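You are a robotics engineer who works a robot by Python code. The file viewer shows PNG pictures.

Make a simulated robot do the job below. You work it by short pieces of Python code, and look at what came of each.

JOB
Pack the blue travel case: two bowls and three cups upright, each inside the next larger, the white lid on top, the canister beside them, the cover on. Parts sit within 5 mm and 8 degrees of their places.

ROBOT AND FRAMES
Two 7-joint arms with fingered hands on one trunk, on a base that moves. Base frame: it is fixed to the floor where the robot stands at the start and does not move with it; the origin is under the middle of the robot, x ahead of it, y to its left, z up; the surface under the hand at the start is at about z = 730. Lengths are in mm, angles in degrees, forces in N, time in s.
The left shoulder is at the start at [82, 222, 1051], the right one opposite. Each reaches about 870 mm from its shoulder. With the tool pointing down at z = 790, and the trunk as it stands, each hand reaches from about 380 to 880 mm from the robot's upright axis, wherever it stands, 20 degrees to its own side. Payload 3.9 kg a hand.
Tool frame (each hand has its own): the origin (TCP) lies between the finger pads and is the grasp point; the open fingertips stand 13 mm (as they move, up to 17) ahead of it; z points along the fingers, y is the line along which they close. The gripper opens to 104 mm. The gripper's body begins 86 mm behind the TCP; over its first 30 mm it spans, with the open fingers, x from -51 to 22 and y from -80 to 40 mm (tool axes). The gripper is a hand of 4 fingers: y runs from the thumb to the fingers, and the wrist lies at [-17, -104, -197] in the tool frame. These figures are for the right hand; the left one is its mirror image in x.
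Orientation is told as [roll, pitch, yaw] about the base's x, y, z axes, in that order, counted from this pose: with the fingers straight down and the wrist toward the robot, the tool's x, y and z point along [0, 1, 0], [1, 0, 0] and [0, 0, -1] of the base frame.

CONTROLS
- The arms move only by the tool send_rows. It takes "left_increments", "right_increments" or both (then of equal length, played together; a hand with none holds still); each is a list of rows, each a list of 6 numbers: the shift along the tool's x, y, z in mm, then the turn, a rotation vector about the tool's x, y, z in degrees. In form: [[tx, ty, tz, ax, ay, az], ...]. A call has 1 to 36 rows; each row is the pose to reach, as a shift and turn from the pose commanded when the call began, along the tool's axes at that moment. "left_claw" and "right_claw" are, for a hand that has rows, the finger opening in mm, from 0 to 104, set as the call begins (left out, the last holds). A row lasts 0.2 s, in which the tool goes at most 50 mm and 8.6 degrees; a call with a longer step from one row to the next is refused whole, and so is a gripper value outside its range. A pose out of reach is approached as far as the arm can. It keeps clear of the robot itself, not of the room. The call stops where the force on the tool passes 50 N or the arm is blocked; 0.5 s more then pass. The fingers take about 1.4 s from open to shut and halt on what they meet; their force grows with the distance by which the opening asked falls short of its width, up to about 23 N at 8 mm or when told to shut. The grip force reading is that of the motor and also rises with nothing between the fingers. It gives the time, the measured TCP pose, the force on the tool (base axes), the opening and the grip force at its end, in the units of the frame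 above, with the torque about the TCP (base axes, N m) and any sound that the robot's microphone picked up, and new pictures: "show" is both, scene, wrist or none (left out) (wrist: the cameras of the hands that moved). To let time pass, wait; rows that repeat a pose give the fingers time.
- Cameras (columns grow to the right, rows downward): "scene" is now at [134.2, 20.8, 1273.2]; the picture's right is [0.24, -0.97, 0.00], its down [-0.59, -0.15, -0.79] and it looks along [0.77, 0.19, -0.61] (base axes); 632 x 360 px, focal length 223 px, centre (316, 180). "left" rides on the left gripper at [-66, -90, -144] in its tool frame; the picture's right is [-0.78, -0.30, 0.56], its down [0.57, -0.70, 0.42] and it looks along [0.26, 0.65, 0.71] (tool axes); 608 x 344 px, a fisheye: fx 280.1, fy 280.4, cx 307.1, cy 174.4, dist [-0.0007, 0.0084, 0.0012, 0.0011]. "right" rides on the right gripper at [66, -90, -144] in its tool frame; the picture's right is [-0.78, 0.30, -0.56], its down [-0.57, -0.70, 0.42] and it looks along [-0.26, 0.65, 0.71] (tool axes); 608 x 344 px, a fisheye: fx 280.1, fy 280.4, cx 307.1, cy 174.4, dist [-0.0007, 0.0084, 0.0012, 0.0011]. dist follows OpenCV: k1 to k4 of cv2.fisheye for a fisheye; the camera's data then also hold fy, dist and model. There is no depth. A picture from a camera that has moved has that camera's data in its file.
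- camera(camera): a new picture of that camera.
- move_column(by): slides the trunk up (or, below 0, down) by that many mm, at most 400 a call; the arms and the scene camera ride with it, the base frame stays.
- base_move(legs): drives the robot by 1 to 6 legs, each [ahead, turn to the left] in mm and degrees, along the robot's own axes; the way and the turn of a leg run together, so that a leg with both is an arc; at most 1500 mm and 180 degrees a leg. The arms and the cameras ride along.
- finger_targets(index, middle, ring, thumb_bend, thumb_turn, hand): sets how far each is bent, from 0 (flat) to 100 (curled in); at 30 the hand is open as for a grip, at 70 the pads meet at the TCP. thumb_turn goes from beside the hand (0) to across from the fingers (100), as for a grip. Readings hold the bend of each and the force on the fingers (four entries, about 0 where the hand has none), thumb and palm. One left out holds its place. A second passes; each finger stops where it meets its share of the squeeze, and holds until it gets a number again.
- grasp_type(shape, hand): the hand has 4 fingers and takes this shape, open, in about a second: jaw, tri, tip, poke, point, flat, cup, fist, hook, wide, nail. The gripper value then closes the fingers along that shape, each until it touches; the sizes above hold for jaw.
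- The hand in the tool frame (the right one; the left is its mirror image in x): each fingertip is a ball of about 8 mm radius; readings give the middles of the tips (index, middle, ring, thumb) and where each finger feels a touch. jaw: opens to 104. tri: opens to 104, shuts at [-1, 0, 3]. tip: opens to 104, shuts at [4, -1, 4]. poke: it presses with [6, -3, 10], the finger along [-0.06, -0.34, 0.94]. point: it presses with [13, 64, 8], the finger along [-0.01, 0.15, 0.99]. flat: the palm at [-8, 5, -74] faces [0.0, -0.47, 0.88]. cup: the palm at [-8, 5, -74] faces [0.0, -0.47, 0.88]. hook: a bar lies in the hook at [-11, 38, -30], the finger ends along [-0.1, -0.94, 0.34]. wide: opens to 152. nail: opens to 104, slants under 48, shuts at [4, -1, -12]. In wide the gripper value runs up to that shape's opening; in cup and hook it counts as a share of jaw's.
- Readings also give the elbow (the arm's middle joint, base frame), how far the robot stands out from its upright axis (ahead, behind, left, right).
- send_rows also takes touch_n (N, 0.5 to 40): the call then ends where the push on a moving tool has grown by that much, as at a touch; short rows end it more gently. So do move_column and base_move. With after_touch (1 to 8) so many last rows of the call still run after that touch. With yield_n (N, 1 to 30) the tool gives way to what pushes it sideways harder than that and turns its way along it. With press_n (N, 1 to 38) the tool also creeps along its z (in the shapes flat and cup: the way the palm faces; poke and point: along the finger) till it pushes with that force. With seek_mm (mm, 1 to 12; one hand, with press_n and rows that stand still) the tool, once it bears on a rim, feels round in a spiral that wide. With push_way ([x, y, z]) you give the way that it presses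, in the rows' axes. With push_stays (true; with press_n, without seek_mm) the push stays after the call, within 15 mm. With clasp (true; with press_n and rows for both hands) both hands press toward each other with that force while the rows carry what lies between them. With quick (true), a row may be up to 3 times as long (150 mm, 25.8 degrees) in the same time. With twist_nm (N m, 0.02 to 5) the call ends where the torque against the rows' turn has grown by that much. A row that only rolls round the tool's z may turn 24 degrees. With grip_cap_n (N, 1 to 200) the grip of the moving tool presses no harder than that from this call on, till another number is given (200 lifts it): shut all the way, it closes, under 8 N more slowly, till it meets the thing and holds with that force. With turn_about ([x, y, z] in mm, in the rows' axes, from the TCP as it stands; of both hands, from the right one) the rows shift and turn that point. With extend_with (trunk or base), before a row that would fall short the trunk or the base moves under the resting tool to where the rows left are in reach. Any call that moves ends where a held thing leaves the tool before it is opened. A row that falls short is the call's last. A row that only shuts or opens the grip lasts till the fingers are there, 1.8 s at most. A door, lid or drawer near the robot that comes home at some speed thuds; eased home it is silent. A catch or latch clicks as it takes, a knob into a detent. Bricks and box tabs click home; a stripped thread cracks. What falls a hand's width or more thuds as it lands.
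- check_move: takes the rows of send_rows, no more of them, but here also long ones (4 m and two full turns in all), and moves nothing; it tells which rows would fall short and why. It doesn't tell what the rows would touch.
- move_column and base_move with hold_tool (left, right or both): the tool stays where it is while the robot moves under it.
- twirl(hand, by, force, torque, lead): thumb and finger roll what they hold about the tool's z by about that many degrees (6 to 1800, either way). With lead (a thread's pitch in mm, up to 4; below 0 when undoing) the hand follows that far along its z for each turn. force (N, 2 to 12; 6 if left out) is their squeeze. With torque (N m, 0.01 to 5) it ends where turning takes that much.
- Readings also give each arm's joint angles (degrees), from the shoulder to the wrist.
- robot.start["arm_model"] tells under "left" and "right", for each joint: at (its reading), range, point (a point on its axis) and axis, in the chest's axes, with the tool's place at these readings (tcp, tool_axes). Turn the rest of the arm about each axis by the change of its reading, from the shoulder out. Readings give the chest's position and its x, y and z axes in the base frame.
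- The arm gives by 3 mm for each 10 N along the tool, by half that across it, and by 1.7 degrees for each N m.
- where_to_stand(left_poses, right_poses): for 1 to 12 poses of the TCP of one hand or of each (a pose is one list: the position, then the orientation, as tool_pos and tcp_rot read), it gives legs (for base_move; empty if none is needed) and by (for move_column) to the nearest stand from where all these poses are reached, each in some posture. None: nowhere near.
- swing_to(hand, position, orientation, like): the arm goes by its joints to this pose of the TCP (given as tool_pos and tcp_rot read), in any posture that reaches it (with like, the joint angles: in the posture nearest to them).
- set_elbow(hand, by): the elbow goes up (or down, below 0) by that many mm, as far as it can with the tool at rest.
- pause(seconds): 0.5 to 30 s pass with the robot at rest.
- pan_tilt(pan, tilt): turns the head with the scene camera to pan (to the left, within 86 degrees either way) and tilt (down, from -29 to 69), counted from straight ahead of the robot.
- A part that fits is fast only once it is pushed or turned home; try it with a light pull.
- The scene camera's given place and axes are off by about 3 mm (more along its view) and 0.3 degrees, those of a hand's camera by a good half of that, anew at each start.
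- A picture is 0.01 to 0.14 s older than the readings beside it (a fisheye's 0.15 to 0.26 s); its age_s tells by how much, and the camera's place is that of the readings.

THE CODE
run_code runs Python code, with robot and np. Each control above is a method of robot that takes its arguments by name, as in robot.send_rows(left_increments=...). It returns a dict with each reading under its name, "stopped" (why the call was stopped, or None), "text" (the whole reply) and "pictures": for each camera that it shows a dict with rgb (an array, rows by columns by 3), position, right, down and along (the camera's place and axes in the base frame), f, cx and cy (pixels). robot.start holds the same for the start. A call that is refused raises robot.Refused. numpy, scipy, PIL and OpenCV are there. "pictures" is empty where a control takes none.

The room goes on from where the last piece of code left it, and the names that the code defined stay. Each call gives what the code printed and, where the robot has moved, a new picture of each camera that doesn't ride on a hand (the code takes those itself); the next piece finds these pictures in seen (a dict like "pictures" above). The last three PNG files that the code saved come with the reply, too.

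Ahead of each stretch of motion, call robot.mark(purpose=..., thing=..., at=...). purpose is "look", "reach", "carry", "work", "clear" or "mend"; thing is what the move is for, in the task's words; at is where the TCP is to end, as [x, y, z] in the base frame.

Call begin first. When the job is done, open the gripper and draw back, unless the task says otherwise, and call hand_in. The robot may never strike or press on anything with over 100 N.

Request:
begin()

```text
The code runs in /workdir/runs/start0.
time: 0.0
left_tool_pos: [543.0, 270.7, 997.7]
left_tcp_rot: [0.1, 0.0, 0.0]
left_wrist_force: [0.5, -0.5, -0.4]
left_ft_torque: [0.01, -0.02, -0.03]
left_width: 103.6
left_finger_force: 0.1
left_shape: jaw
left_bend: [30.0, 30.0, 30.0, 30.0, 98.0]
left_finger forces: [0.1, 0.1, 0.0, 0.1, 0.0, 0.1]
left_fingertips: [[-12.0, 58.9, 2.9], [11.5, 59.7, 4.3], [34.8, 59.7, -0.9], [0.2, -60.3, 1.1]]
left_joint angles: [36.9, 68.6, -8.9, 126.2, 64.0, -96.8, 46.5]
left_elbow: [216.0, 474.3, 992.2]
right_tool_pos: [573.5, -185.8, 960.9]
right_tcp_rot: [0.0, 0.0, 0.0]
right_wrist_force: [-0.4, 0.6, -0.2]
right_ft_torque: [0.02, 0.01, -0.02]
right_width: 103.7
right_finger_force: 0.1
right_shape: jaw
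right_bend: [30.0, 30.0, 30.0, 30.0, 98.0]
right_finger forces: [0.0, 0.0, 0.1, 0.0, 0.1, 0.1]
right_fingertips: [[12.2, 59.3, 3.6], [-11.2, 59.6, 3.6], [-34.4, 59.5, -0.2], [-0.1, -60.1, 0.7]]
right_joint angles: [57.4, 68.4, -30.3, 104.7, -114.8, 86.8, -139.1]
right_elbow: [263.4, -448.4, 1044.9]
trunk travel left (down, up): [-500.0, 440.0]
robot x, y, heading: [-3.7, 0.3, 0.2]
stands out: [651.0, 235.0, 552.0, 528.0]
chest position: [0.9, -0.3, 1047.6]
chest axes: [[1.0, 0.0, -0.0002], [0.0, 1.0, 0.0], [0.0002, 0.0, 1.0]]
head pan, tilt: [14.0, 37.6]
at 0 s; pictures: scene
```

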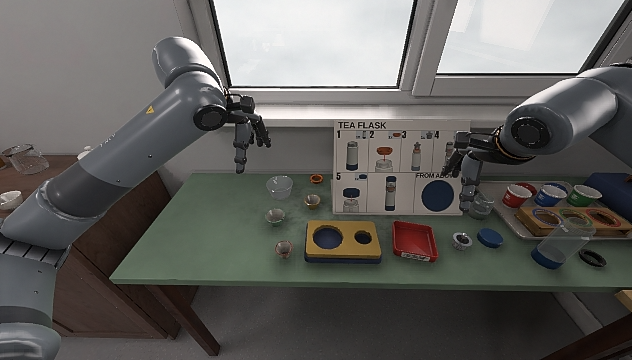

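```python
import numpy as np, cv2
from PIL import Image
print(robot.start.keys())
P={}
for c in ['scene','left','right']:
    r=robot.camera(camera=c)
    p=r['pictures'][c]
    P[c]=p
    print(c,{k:v for k,v in p.items() if k!='rgb'})
def save(p,name,box=None,s=2):
    im=p['rgb'] if isinstance(p,dict) else p
    if box: im=im[box[1]:box[3],box[0]:box[2]]
    im=cv2.resize(np.ascontiguousarray(im),None,fx=s,fy=s,interpolation=cv2.INTER_CUBIC)
    Image.fromarray(im).save(name)
save(P['scene'],'a.png',(240,100,632,300),4)
save(P['left'],'b.png',None,2.5)
save(P['right'],'c.png',None,2.5)
print(robot.start['arm_model'])
```

```text
dict_keys(['stopped', 'text', 'time', 'left_tool_pos', 'left_tcp_rot', 'left_wrist_force', 'left_ft_torque', 'left_width', 'left_finger_force', 'left_shape', 'left_bend', 'left_finger forces', 'left_fingertips', 'left_joint angles', 'left_elbow', 'right_tool_pos', 'right_tcp_rot', 'right_wrist_force', 'right_ft_torque', 'right_width', 'right_finger_force', 'right_shape', 'right_bend', 'right_finger forces', 'right_fingertips', 'right_joint angles', 'right_elbow', 'trunk travel left (down, up)', 'robot x, y, heading', 'stands out', 'chest position', 'chest axes', 'head pan, tilt', 'pictures', 'arm_model'])
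scene {'position': array([ 134.2,   20.8, 1273.2]), 'right': array([ 0.2422, -0.9702,  0.    ]), 'down': array([-0.592 , -0.1477, -0.7923]), 'along': array([ 0.7687,  0.1919, -0.6102]), 'f': 222.9, 'cx': 316.0, 'cy': 180.0, 'age_s': 0.046}
left {'position': array([ 452.5,  204.7, 1141.8]), 'right': array([-0.2976, -0.7753, -0.557 ]), 'down': array([-0.7011,  0.5735, -0.4237]), 'along': array([ 0.648 ,  0.2645, -0.7143]), 'f': 280.1, 'cx': 307.1, 'cy': 174.4, 'fy': 280.4, 'dist': array([-0.0007,  0.0084,  0.0012,  0.0011]), 'model': 'fisheye', 'age_s': 0.169}
right {'position': array([ 484.3, -119.1, 1104.2]), 'right': array([ 0.2968, -0.7753,  0.5575]), 'down': array([-0.7009, -0.5734, -0.4243]), 'along': array([ 0.6486, -0.2648, -0.7136]), 'f': 280.1, 'cx': 307.1, 'cy': 174.4, 'fy': 280.4, 'dist': array([-0.0007,  0.0084,  0.0012,  0.0011]), 'model': 'fisheye', 'age_s': 0.228}
{'left': {'at': [36.9, 68.58, -8.87, 126.22, 63.96, -96.79, 46.5], 'range': [[-66.0, 170.0], [-23.0, 147.0], [-147.0, 147.0], [2.0, 144.0], [-164.0, 164.0], [-115.0, 115.0], [-172.0, 172.0]], 'point': [[69.8, 153.5, 0.1], [82.2, 221.8, 4.0], [114.7, 299.4, -17.3], [216.2, 473.2, -53.7], [292.1, 411.9, 3.3], [437.8, 287.1, 147.3], [470.8, 287.1, 103.4]], 'axis': [[0.0001, -0.9553, -0.2955], [0.7995, -0.1775, 0.5738], [-0.3747, -0.894, 0.2457], [0.3404, -0.3792, -0.8604], [-0.4743, 0.7209, -0.5053], [-0.58, -0.6877, -0.4367], [-0.6016, 0.0002, 0.7988]], 'slides': [False, False, False, False, False, False, False], 'tcp': [542.1, 270.3, -49.2], 'tool_axes': [[0.0009, 1.0, 0.0004], [1.0, -0.0009, -0.0002], [-0.0002, 0.0004, -1.0]]}, 'right': {'at': [57.41, 68.39, -30.29, 104.74, -114.79, 86.82, -139.09], 'range': [[-66.0, 170.0], [-23.0, 147.0], [-147.0, 147.0], [2.0, 144.0], [-164.0, 164.0], [-115.0,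 115.0], [-172.0, 172.0]], 'point': [[69.8, -153.6, 0.1], [87.1, -220.3, 9.1], [132.9, -293.5, 1.1], [263.5, -450.9, -5.6], [354.1, -400.4, 39.5], [469.2, -202.3, 110.2], [502.3, -202.2, 66.3]], 'axis': [[-0.0001, -0.9553, 0.2955], [-0.5385, -0.249, -0.805], [0.528, -0.8442, -0.0921], [-0.2955, -0.2843, 0.9121], [0.6357, 0.6542, 0.4099], [-0.5236, 0.7555, -0.3938], [0.6017, 0.0006, -0.7987]], 'slides': [False, False, False, False, False, False, False], 'tcp': [573.6, -185.4, -86.3], 'tool_axes': [[-0.0006, 1.0, 0.0003], [1.0, 0.0006, -0.0002], [-0.0002, 0.0003, -1.0]]}}
at 0 s; pictures: a.png, b.png, c.png
```

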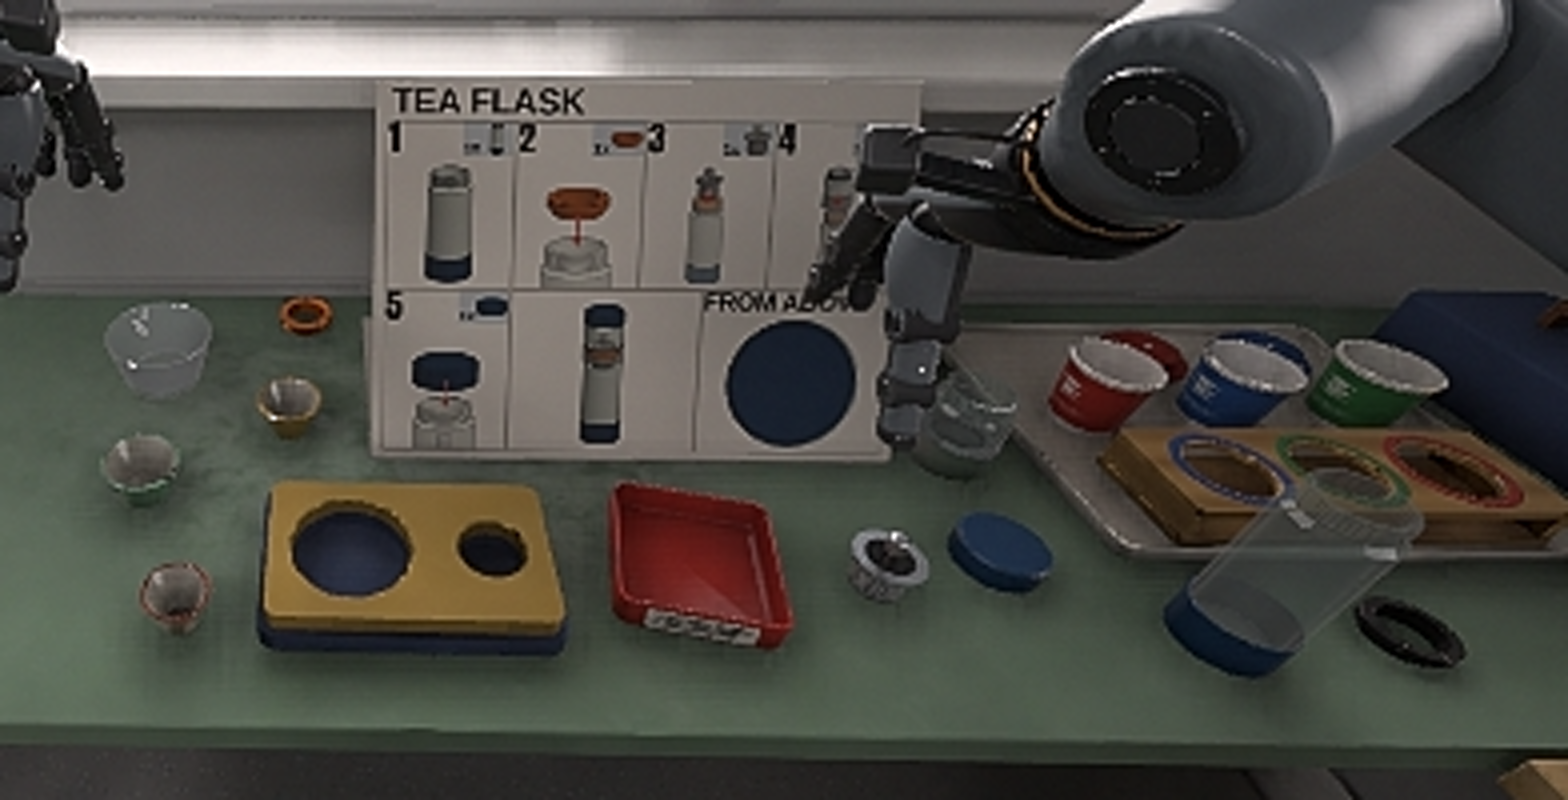

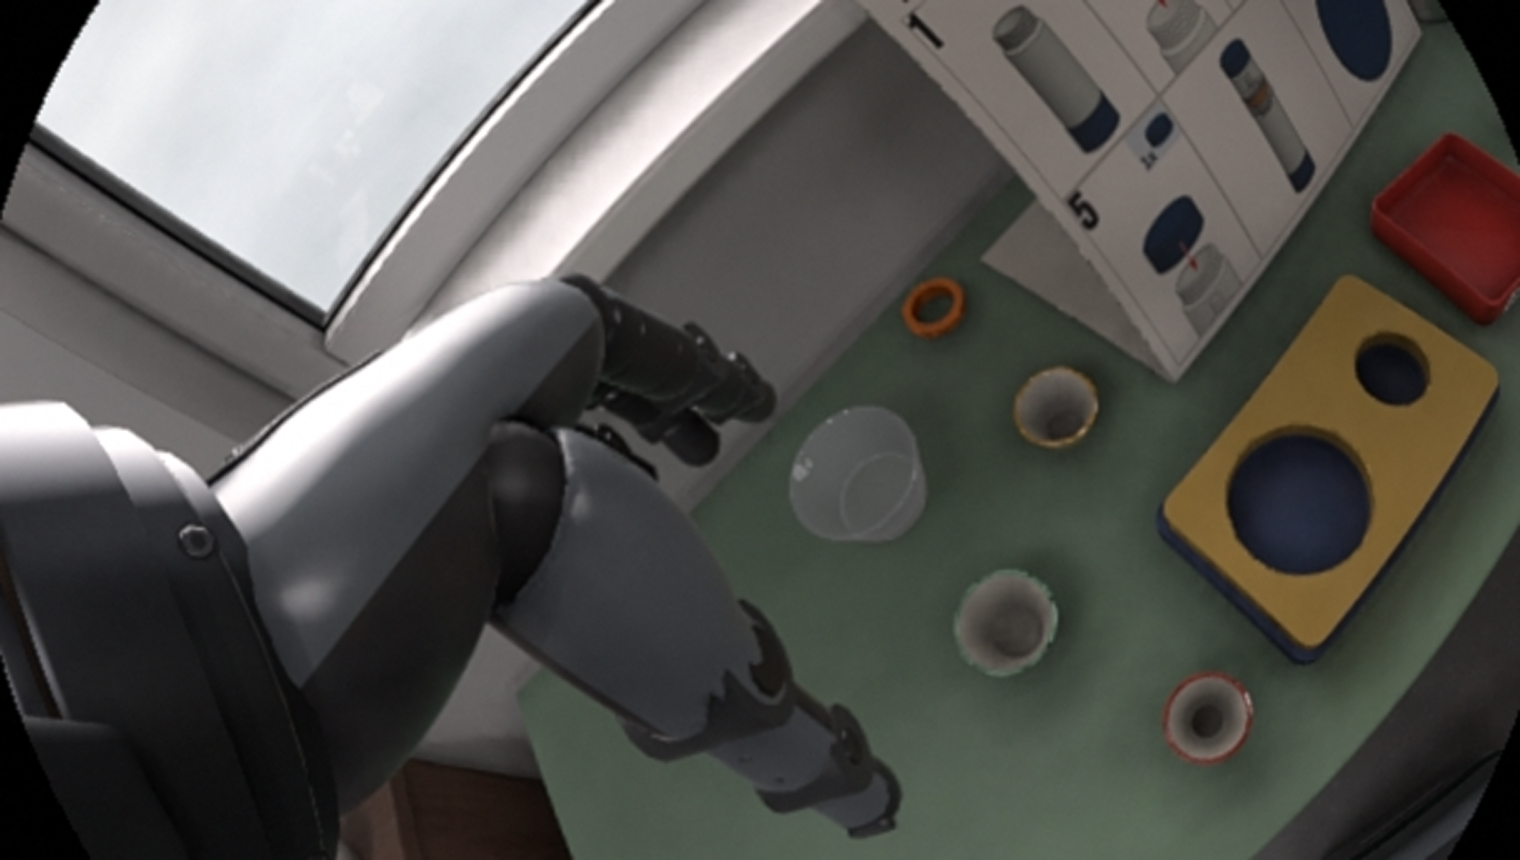

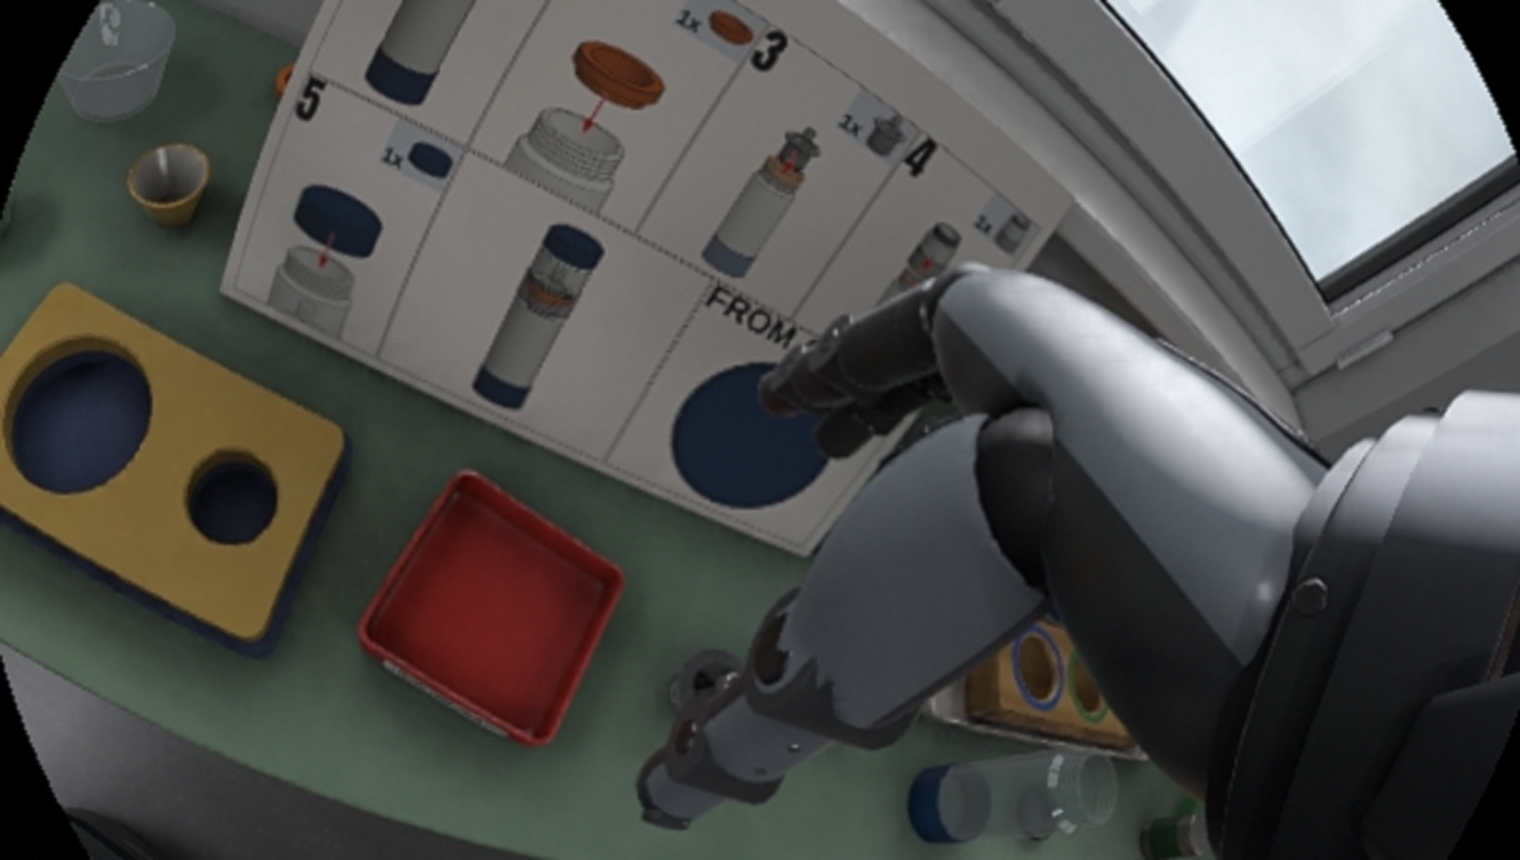

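```python
robot.mark(purpose="look",thing="the parts of the travel case",at=[543,271,998])
r=robot.pan_tilt(pan=60,tilt=35); P['L']=r['pictures']['scene']
save(P['L'],'a.png',None,2.5)
r=robot.pan_tilt(pan=-45,tilt=35); P['R']=r['pictures']['scene']
save(P['R'],'b.png',None,2.5)
print(r['text'])
```

```text
time: 3.8
left_tool_pos: [543.0, 270.7, 997.7]
left_tcp_rot: [0.1, 0.0, 0.0]
left_wrist_force: [0.4, 0.1, -0.3]
left_ft_torque: [0.0, -0.02, 0.02]
left_width: 103.6
left_finger_force: 0.0
left_shape: jaw
left_bend: [30.0, 30.0, 30.0, 30.0, 98.0]
left_finger forces: [0.0, 0.0, 0.1, 0.0, 0.2, 0.0]
left_fingertips: [[-12.0, 58.9, 2.9], [11.5, 59.7, 4.3], [34.8, 59.7, -0.9], [0.2, -60.3, 1.1]]
left_joint angles: [36.9, 68.6, -8.9, 126.2, 64.0, -96.8, 46.5]
left_elbow: [216.0, 474.3, 992.2]
right_tool_pos: [573.5, -185.8, 960.9]
right_tcp_rot: [0.0, 0.0, 0.0]
right_wrist_force: [-0.2, -1.0, 0.3]
right_ft_torque: [-0.02, 0.03, 0.01]
right_width: 103.7
right_finger_force: 0.0
right_shape: jaw
right_bend: [30.0, 30.0, 30.0, 30.0, 98.0]
right_finger forces: [0.0, 0.0, 0.0, 0.0, 0.0, 0.0]
right_fingertips: [[12.2, 59.3, 3.6], [-11.2, 59.6, 3.6], [-34.4, 59.5, -0.2], [-0.1, -60.1, 0.7]]
right_joint angles: [57.4, 68.4, -30.3, 104.7, -114.8, 86.8, -139.1]
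right_elbow: [263.4, -448.4, 1044.9]
trunk travel left (down, up): [-500.0, 440.0]
robot x, y, heading: [-3.7, 0.3, 0.2]
stands out: [651.0, 235.0, 552.0, 528.0]
chest position: [0.9, -0.4, 1047.6]
chest axes: [[1.0, 0.0, -0.0002], [0.0, 1.0, 0.0], [0.0002, 0.0, 1.0]]
head pan, tilt: [-45.0, 35.0]
at 4 s; pictures: scene, a.png, b.png
```

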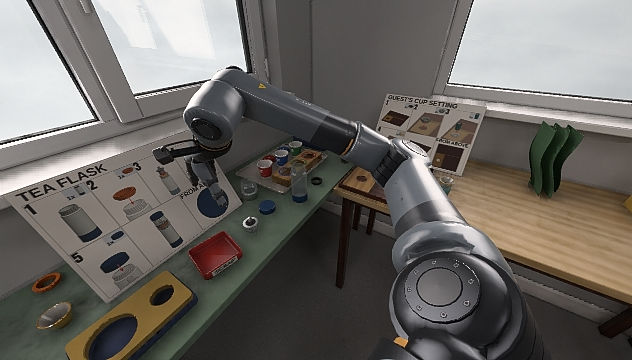

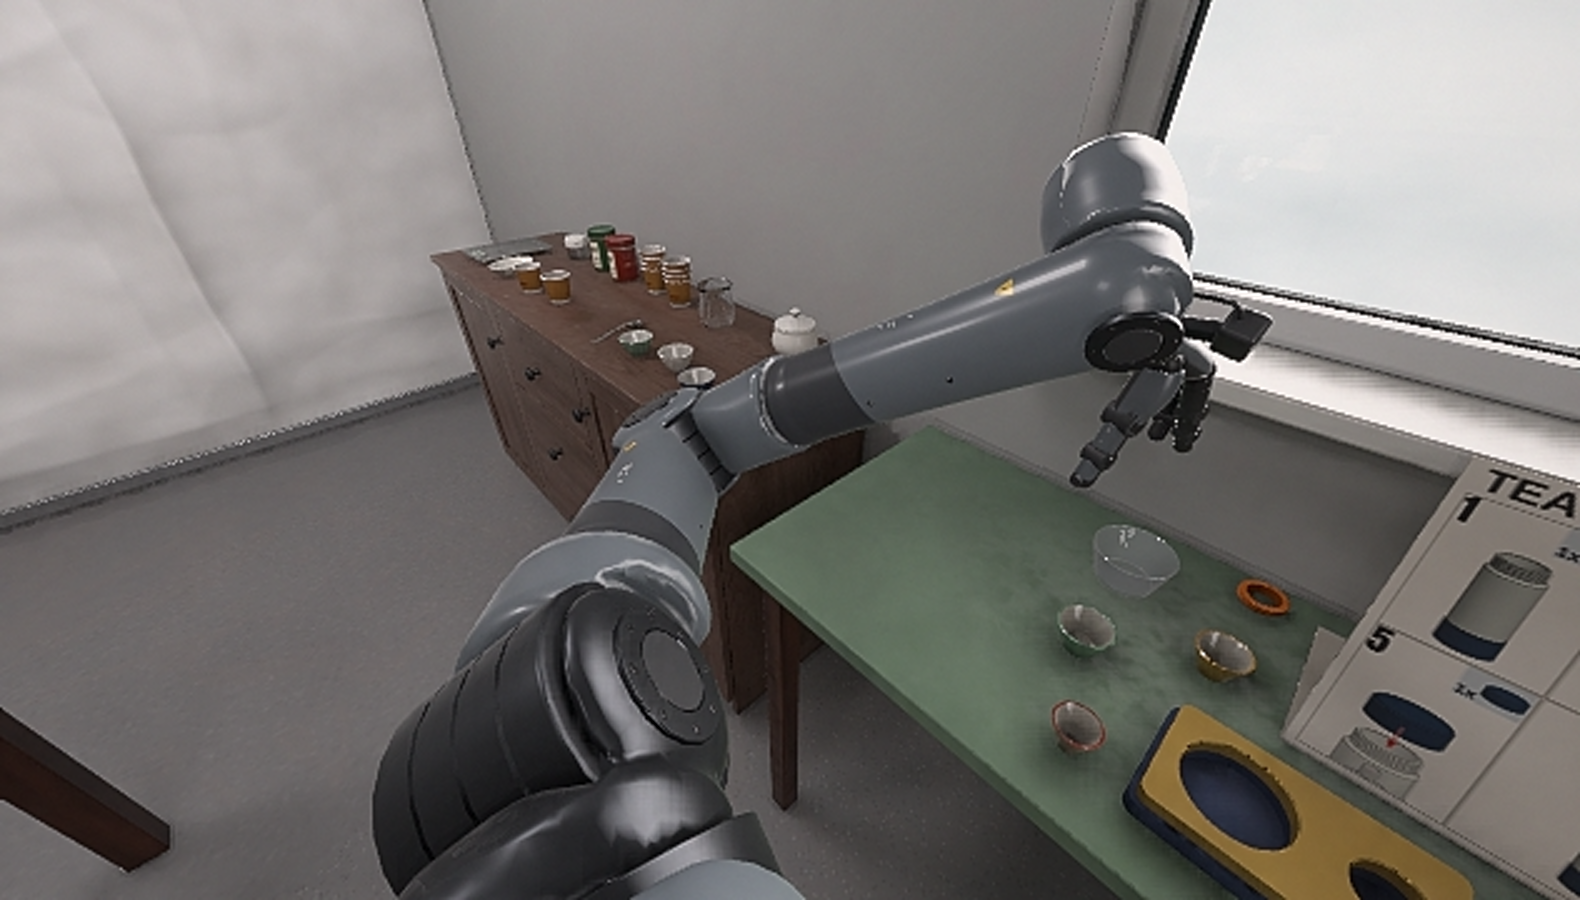

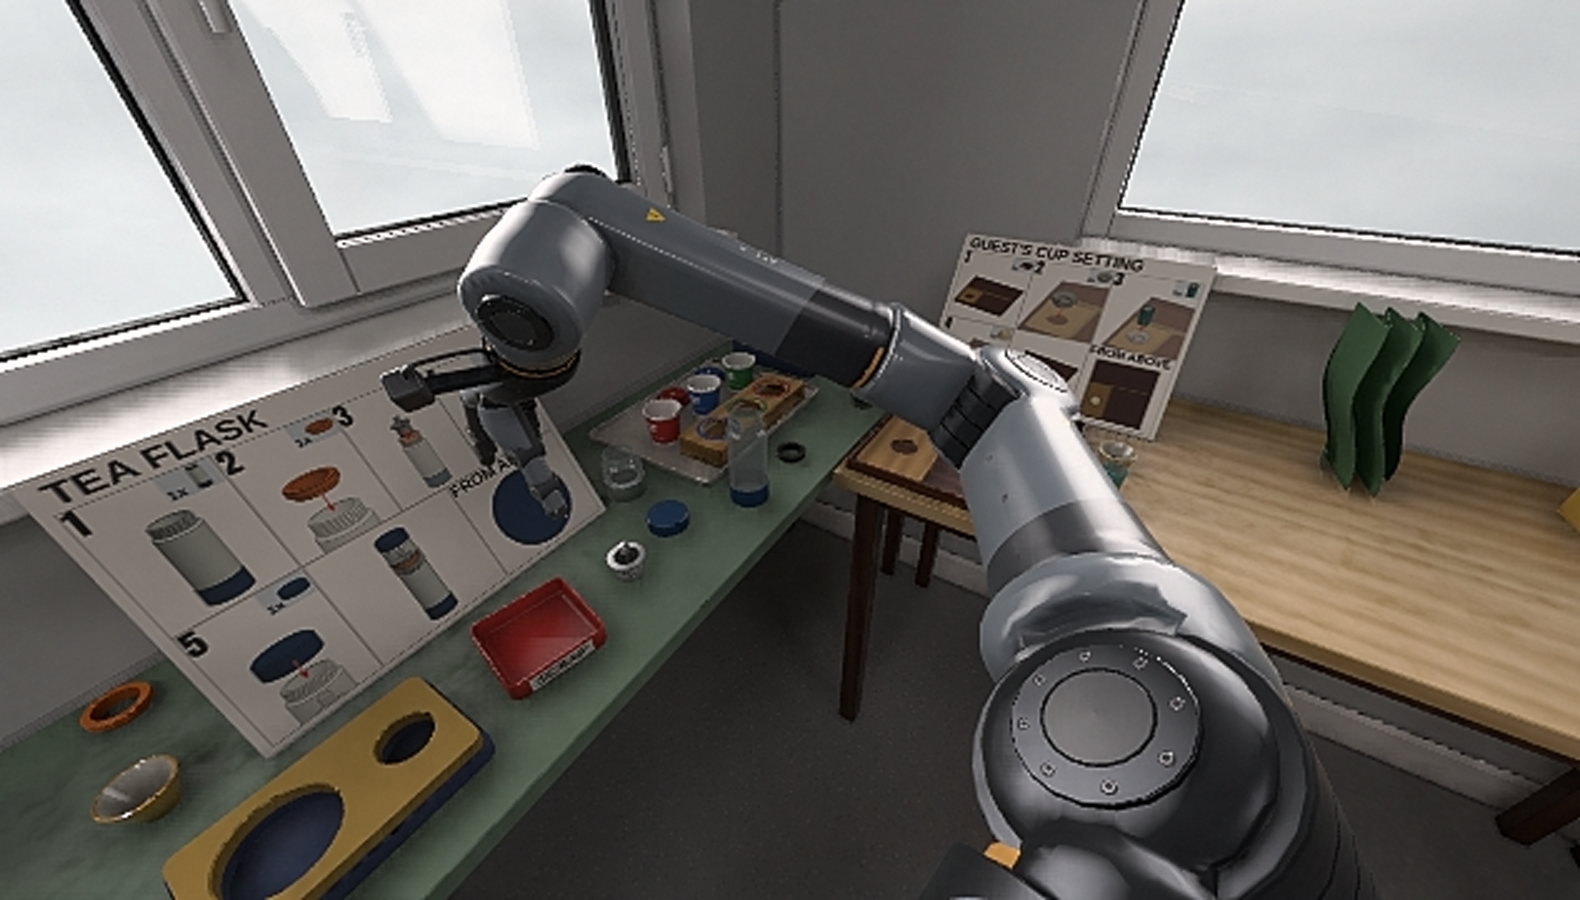

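```python
save(P['L'],'a.png',(160,70,360,180),7)
save(P['R'],'b.png',(220,110,400,220),8)
r=robot.pan_tilt(pan=-20,tilt=38); P['R2']=r['pictures']['scene']
save(P['R2'],'c.png',(300,80,560,240),6)
```

```text
at 5 s; pictures: scene, a.png, b.png, c.png
```

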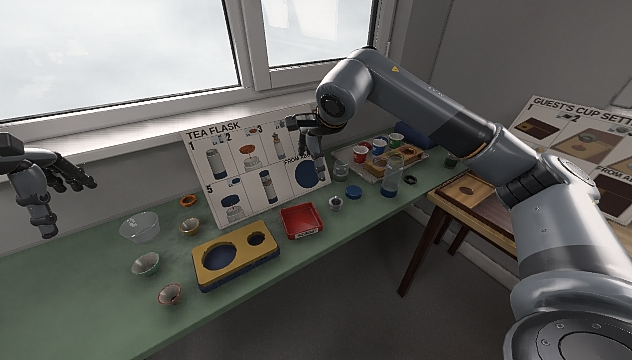

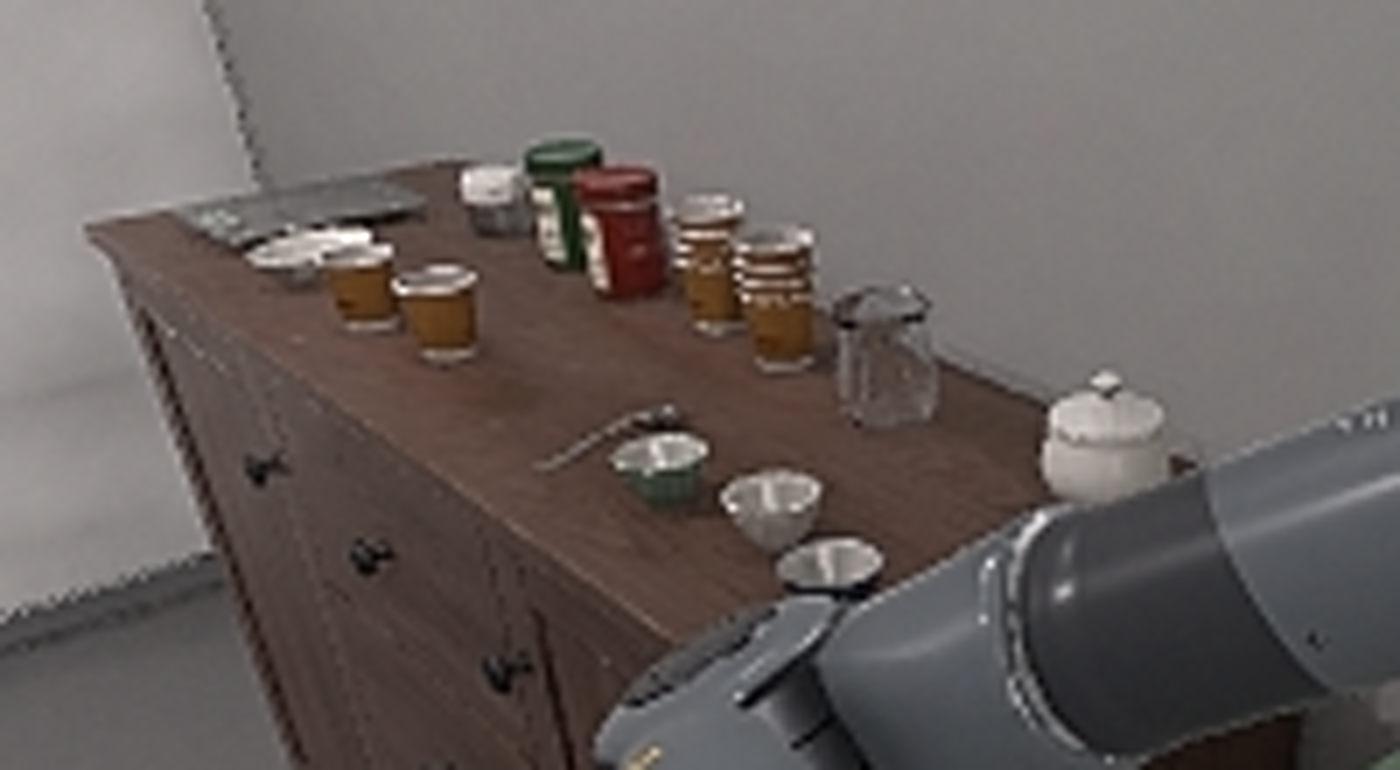

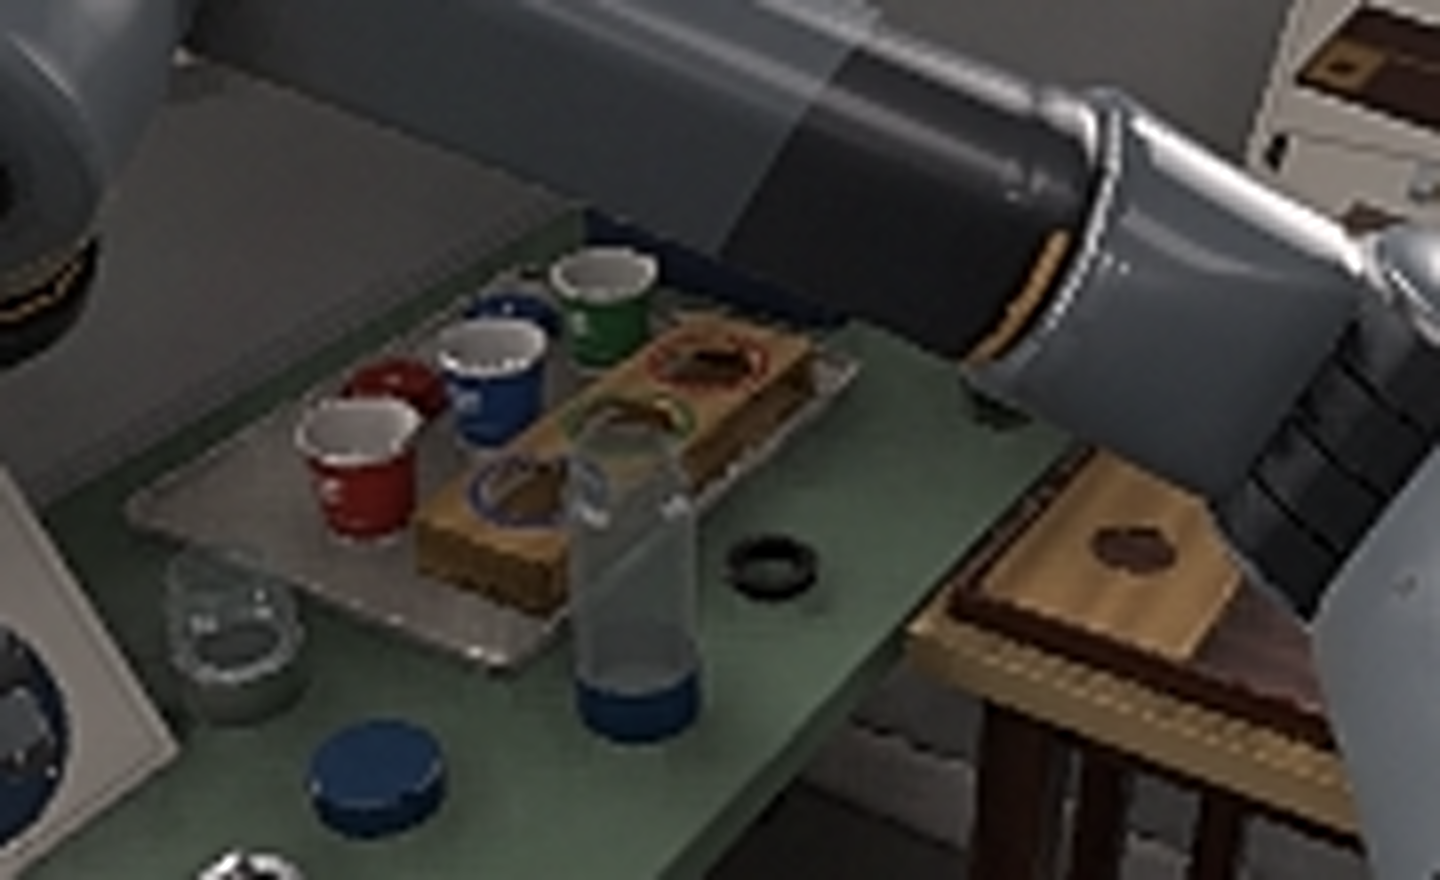

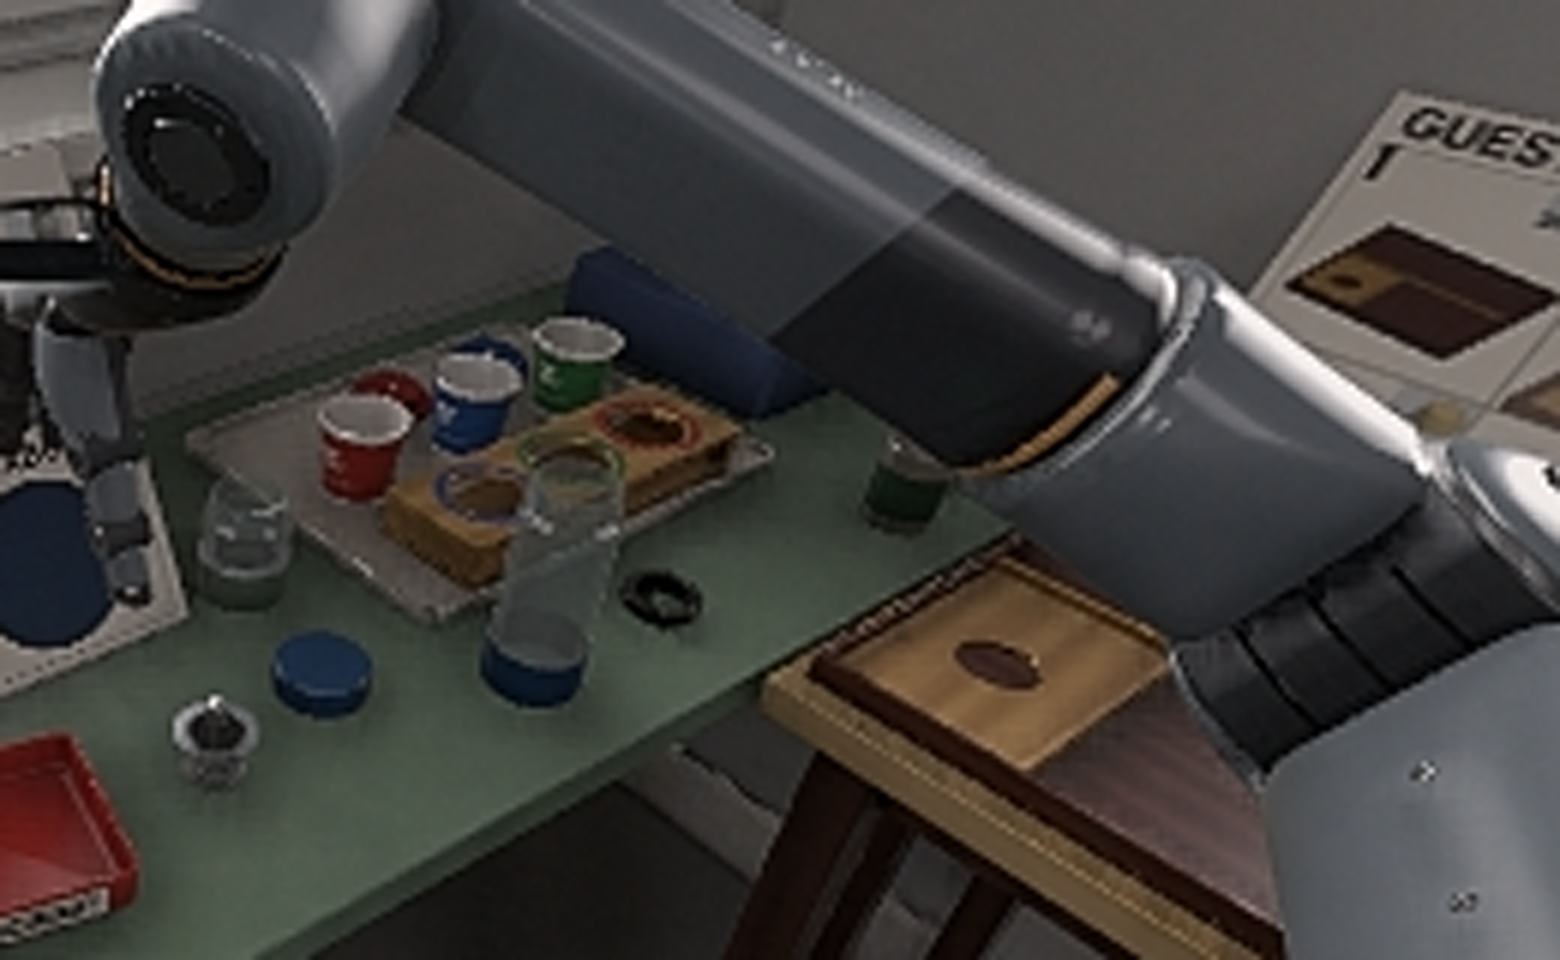

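```python
from scipy.spatial.transform import Rotation as Rot
from scipy.optimize import least_squares
def ray(p,u,v):
    if p.get('model')=='fisheye':
        x=(u-p['cx'])/p['f']; y=(v-p['cy'])/p['fy']
        rd=np.hypot(x,y); th=rd; k=p['dist']
        for _ in range(20):
            th=rd/(1+k[0]*th**2+k[1]*th**4+k[2]*th**6+k[3]*th**8)
        s=np.sin(th)/max(rd,1e-9)
        d=x*s*p['right']+y*s*p['down']+np.cos(th)*p['along']
    else:
        d=(u-p['cx'])/p['f']*p['right']+(v-p['cy'])/p['f']*p['down']+p['along']
    return d/np.linalg.norm(d)
def hit(p,u,v,z):
    d=ray(p,u,v); o=np.array(p['position'])
    return o+d*(z-o[2])/d[2]
def proj(p,X):
    X=np.atleast_2d(X)-p['position']
    x=X@p['right'];y=X@p['down'];z=X@p['along']
    if p.get('model')=='fisheye':
        r=np.hypot(x,y); th=np.arctan2(r,z); k=p['dist']
        rd=th*(1+k[0]*th**2+k[1]*th**4+k[2]*th**6+k[3]*th**8)
        return np.c_[p['cx']+p['f']*rd*x/np.maximum(r,1e-9),p['cy']+p['fy']*rd*y/np.maximum(r,1e-9)]
    return np.c_[p['cx']+p['f']*x/z,p['cy']+p['f']*y/z]
def tri(obs):
    A=np.zeros((3,3));b=np.zeros(3)
    for p,u,v in obs:
        d=ray(p,u,v);M=np.eye(3)-np.outer(d,d);A+=M;b+=M@p['position']
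    X=np.linalg.solve(A,b)
    return X,[np.round(proj(p,X)[0]-[u,v],1) for p,u,v in obs]
np.set_printoptions(precision=1,suppress=True,linewidth=160)
S=P['scene']
for n,(u,v),z in [('table FL',(110,279),730),('table BL',(190,174),730),('table front R',(630,286),730),('red cup',(284,256),730),('green',(276,223),730),('yellow',(312,207),730),('glass',(281,195),730),('case FL',(305,262),730),('case FR',(381,263),730),('card BL',(333,214),730),('card BR',(462,215),730),('flask',(548,262),730)]:
    print(n,hit(S,u,v,z))
S=P['R2']
for n,(u,v),z in [('canister',(300+900/6,80+515/6),730),('cover near',(300+760/6,80+415/6),730),('cover far',(300+570/6,80+310/6),730),('cover near R',(300+835/6,80+390/6),730),('wood table corner',(300+765/6,80+680/6),730),('wood leg foot',(402,295),0),('flask',(300+535/6,80+680/6),730)]:
    print(n,hit(S,u,v,z))
S=P['R']
for n,(u,v),z in [('wood table corner',(833/2.5,472/2.5),730),('wood edge',(1575/2.5,730/2.5),730),('leg',(850/2.5,718/2.5),0),('leg2',(1510/2.5,840/2.5),0)]:
    print(n,hit(S,u,v,z))
S=P['L']
for n,(u,v),z in [('leg left',(150/2.5,860/2.5),0),('green leg',(785/2.5,808/2.5),0),('cab',(738/2.5,710/2.5),0),('cab far',(505/2.5,460/2.5),0)]:
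    print(n,hit(S,u,v,z))
save(P['right'],'a.png',(340,220,608,344),6)
save(P['left'],'b.png',(300,90,608,330),5)
```

```text
table FL [293.4 598.4 730. ]
table BL [731.7 707.4 730. ]
table front R [ 590.1 -664.4  730. ]
red cup [462.5 194.1 730. ]
green [569.2 261.1 730. ]
yellow [667. 168. 730.]
glass [699.8 294.5 730. ]
case FL [458.9 132.5 730. ]
case FR [505.6 -66.8 730. ]
card BL [652.   91.7 730. ]
card BR [ 751.2 -324.4  730. ]
flask [ 618.  -504.7  730. ]
canister [ 681.4 -842.6  730. ]
cover near [ 829.9 -848.5  730. ]
cover far [1041.7 -819.5  730. ]
cover near R [ 841.7 -935.6  730. ]
wood table corner [ 570.3 -624.3  730. ]
wood leg foot [ 518.6 -680.9    0. ]
flask [ 618.3 -491.9  730. ]
wood table corner [ 572.8 -620.9  730. ]
wood edge [-231.7 -825.1  730. ]
leg [ 520.1 -670.8    0. ]
leg2 [ -574.9 -1410.4     0. ]
leg left [-771.6 1072.9    0. ]
green leg [346.4 535.8   0. ]
cab [354.  778.1   0. ]
cab far [   7.8 2154.7    0. ]
at 5 s; pictures: a.png, b.png
```

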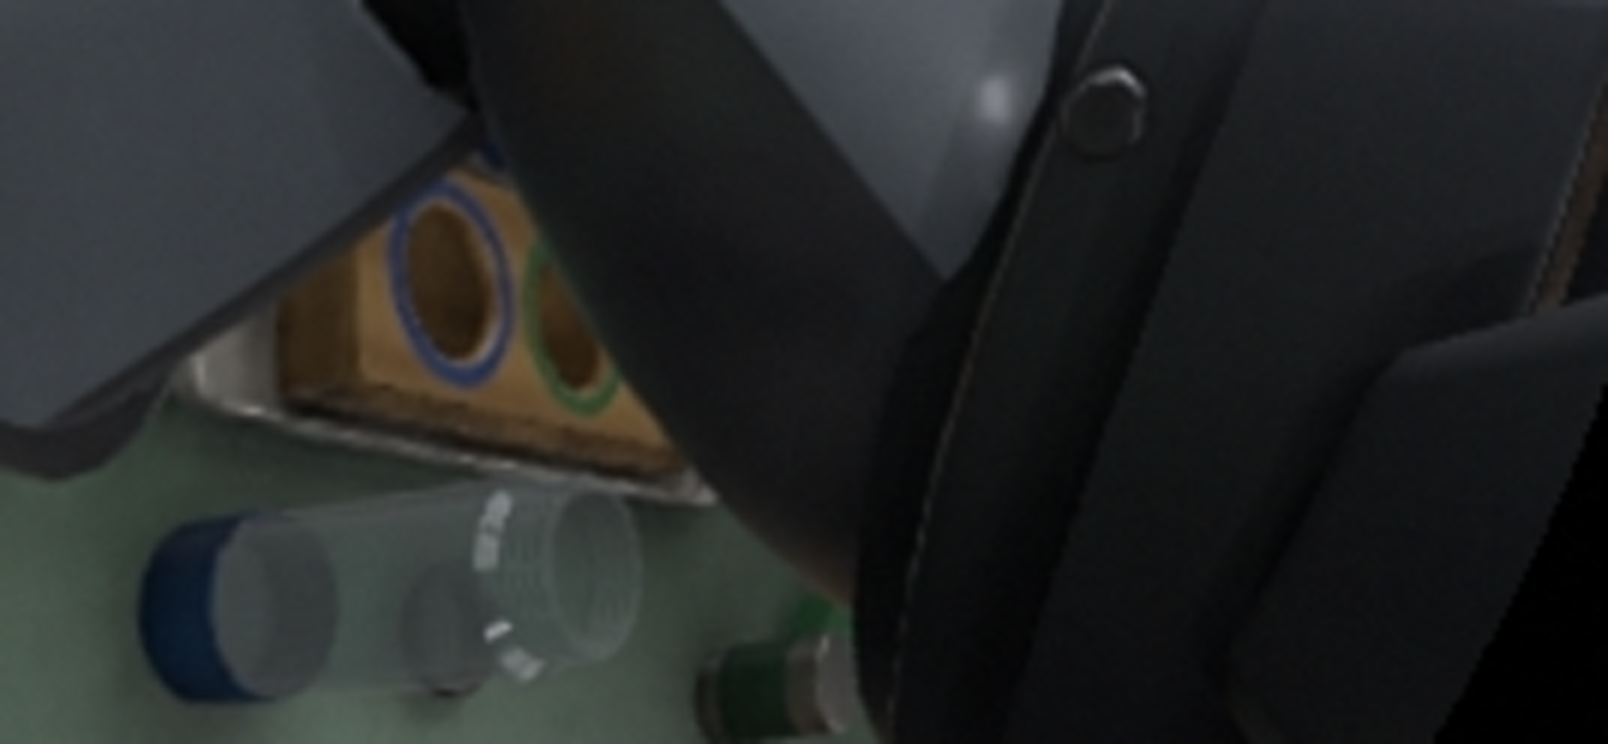

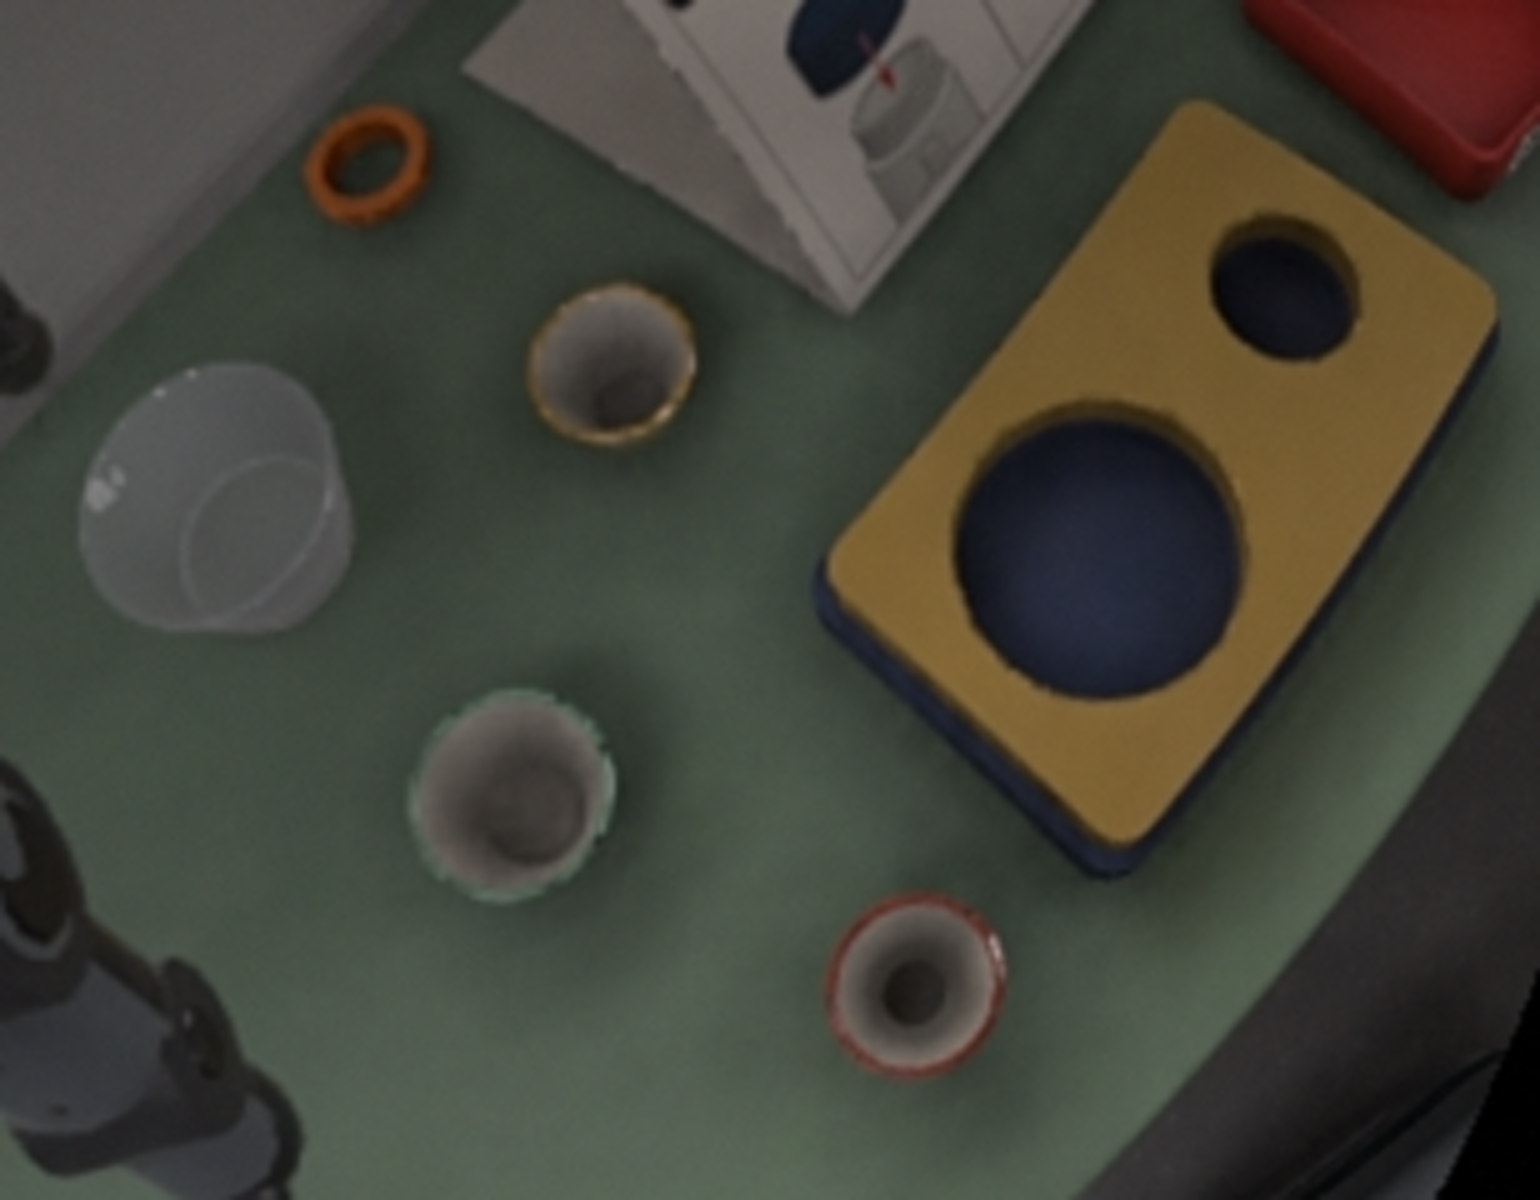

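```python
def view(p,name,box=None,s=4,curves=(),pts=(),gain=1.0,grid=True):
    im=p['rgb']
    if box is None: box=(0,0,im.shape[1],im.shape[0])
    box=[int(b) for b in box]
    box=[max(box[0],0),max(box[1],0),min(box[2],im.shape[1]),min(box[3],im.shape[0])]
    im=im[box[1]:box[3],box[0]:box[2]]
    im=np.clip(im.astype(float)*gain,0,255).astype(np.uint8)
    im=cv2.resize(np.ascontiguousarray(im),None,fx=s,fy=s,interpolation=cv2.INTER_CUBIC)
    cols=[(255,0,0),(0,255,0),(0,255,255),(255,0,255),(255,255,0)]
    def tp(uv): return (uv-np.array(box[:2])+0.5)*s-0.5
    for i,c in enumerate(curves):
        uv=tp(proj(p,c))
        for q in uv:
            if np.all(np.abs(q)<1e4): cv2.circle(im,(int(round(q[0])),int(round(q[1]))),1,cols[i%5],-1)
    for X in pts:
        q=tp(proj(p,X))[0]
        cv2.drawMarker(im,(int(round(q[0])),int(round(q[1]))),(255,0,255),cv2.MARKER_CROSS,12,1)
    if grid:
        st=10 if s>=5 else 20
        for u in range((box[0]//st+1)*st,box[2],st):
            x=int((u-box[0]+.5)*s); cv2.line(im,(x,0),(x,8),(255,255,0),1); cv2.putText(im,str(u),(x-14,20),0,0.42,(255,255,0),1)
        for v in range((box[1]//st+1)*st,box[3],st):
            y=int((v-box[1]+.5)*s); cv2.line(im,(0,y),(8,y),(255,255,0),1); cv2.putText(im,str(v),(10,y+4),0,0.42,(255,255,0),1)
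    Image.fromarray(im).save(name)
def circ(c,r,n=60):
    t=np.linspace(0,2*np.pi,n,endpoint=False)
    return np.c_[c[0]+r*np.cos(t),c[1]+r*np.sin(t),np.full(n,c[2])]
def fitcirc(obs,x0,fix={}):
    # obs: list of (p, pixel points)
    free=[i for i in range(4) if i not in fix]
    def full(x):
        y=np.array(x0,float); y[free]=x
        for k,v in fix.items(): y[k]=v
        return y
    def res(x):
        y=full(x); out=[]
        for p,uv in obs:
            c=proj(p,circ(y[:3],y[3],360))
            for q in uv:
                d=np.linalg.norm(c-q,axis=1); i=d.argmin()
                t=c[(i+1)%360]-c[i-1]; t/=np.linalg.norm(t)
                out.append((q-c[i])@np.array([t[1],-t[0]]))
        return out
    s=least_squares(res,np.array(x0,float)[free],diff_step=1e-4)
    return full(s.x),np.sqrt(np.mean(np.square(s.fun)))
def px(pts,box,s): return (np.array(pts,float)+0.5)/s-0.5+np.array(box[:2])
view(P['scene'],'a.png',(255,165,395,270),11,gain=1.4)
view(P['right'],'b.png',(0,0,160,280),5,gain=1.6)
view(P['R2'],'c.png',(110,190,290,310),8,gain=1.4)
```

```text
at 5 s; pictures: a.png, b.png, c.png
```

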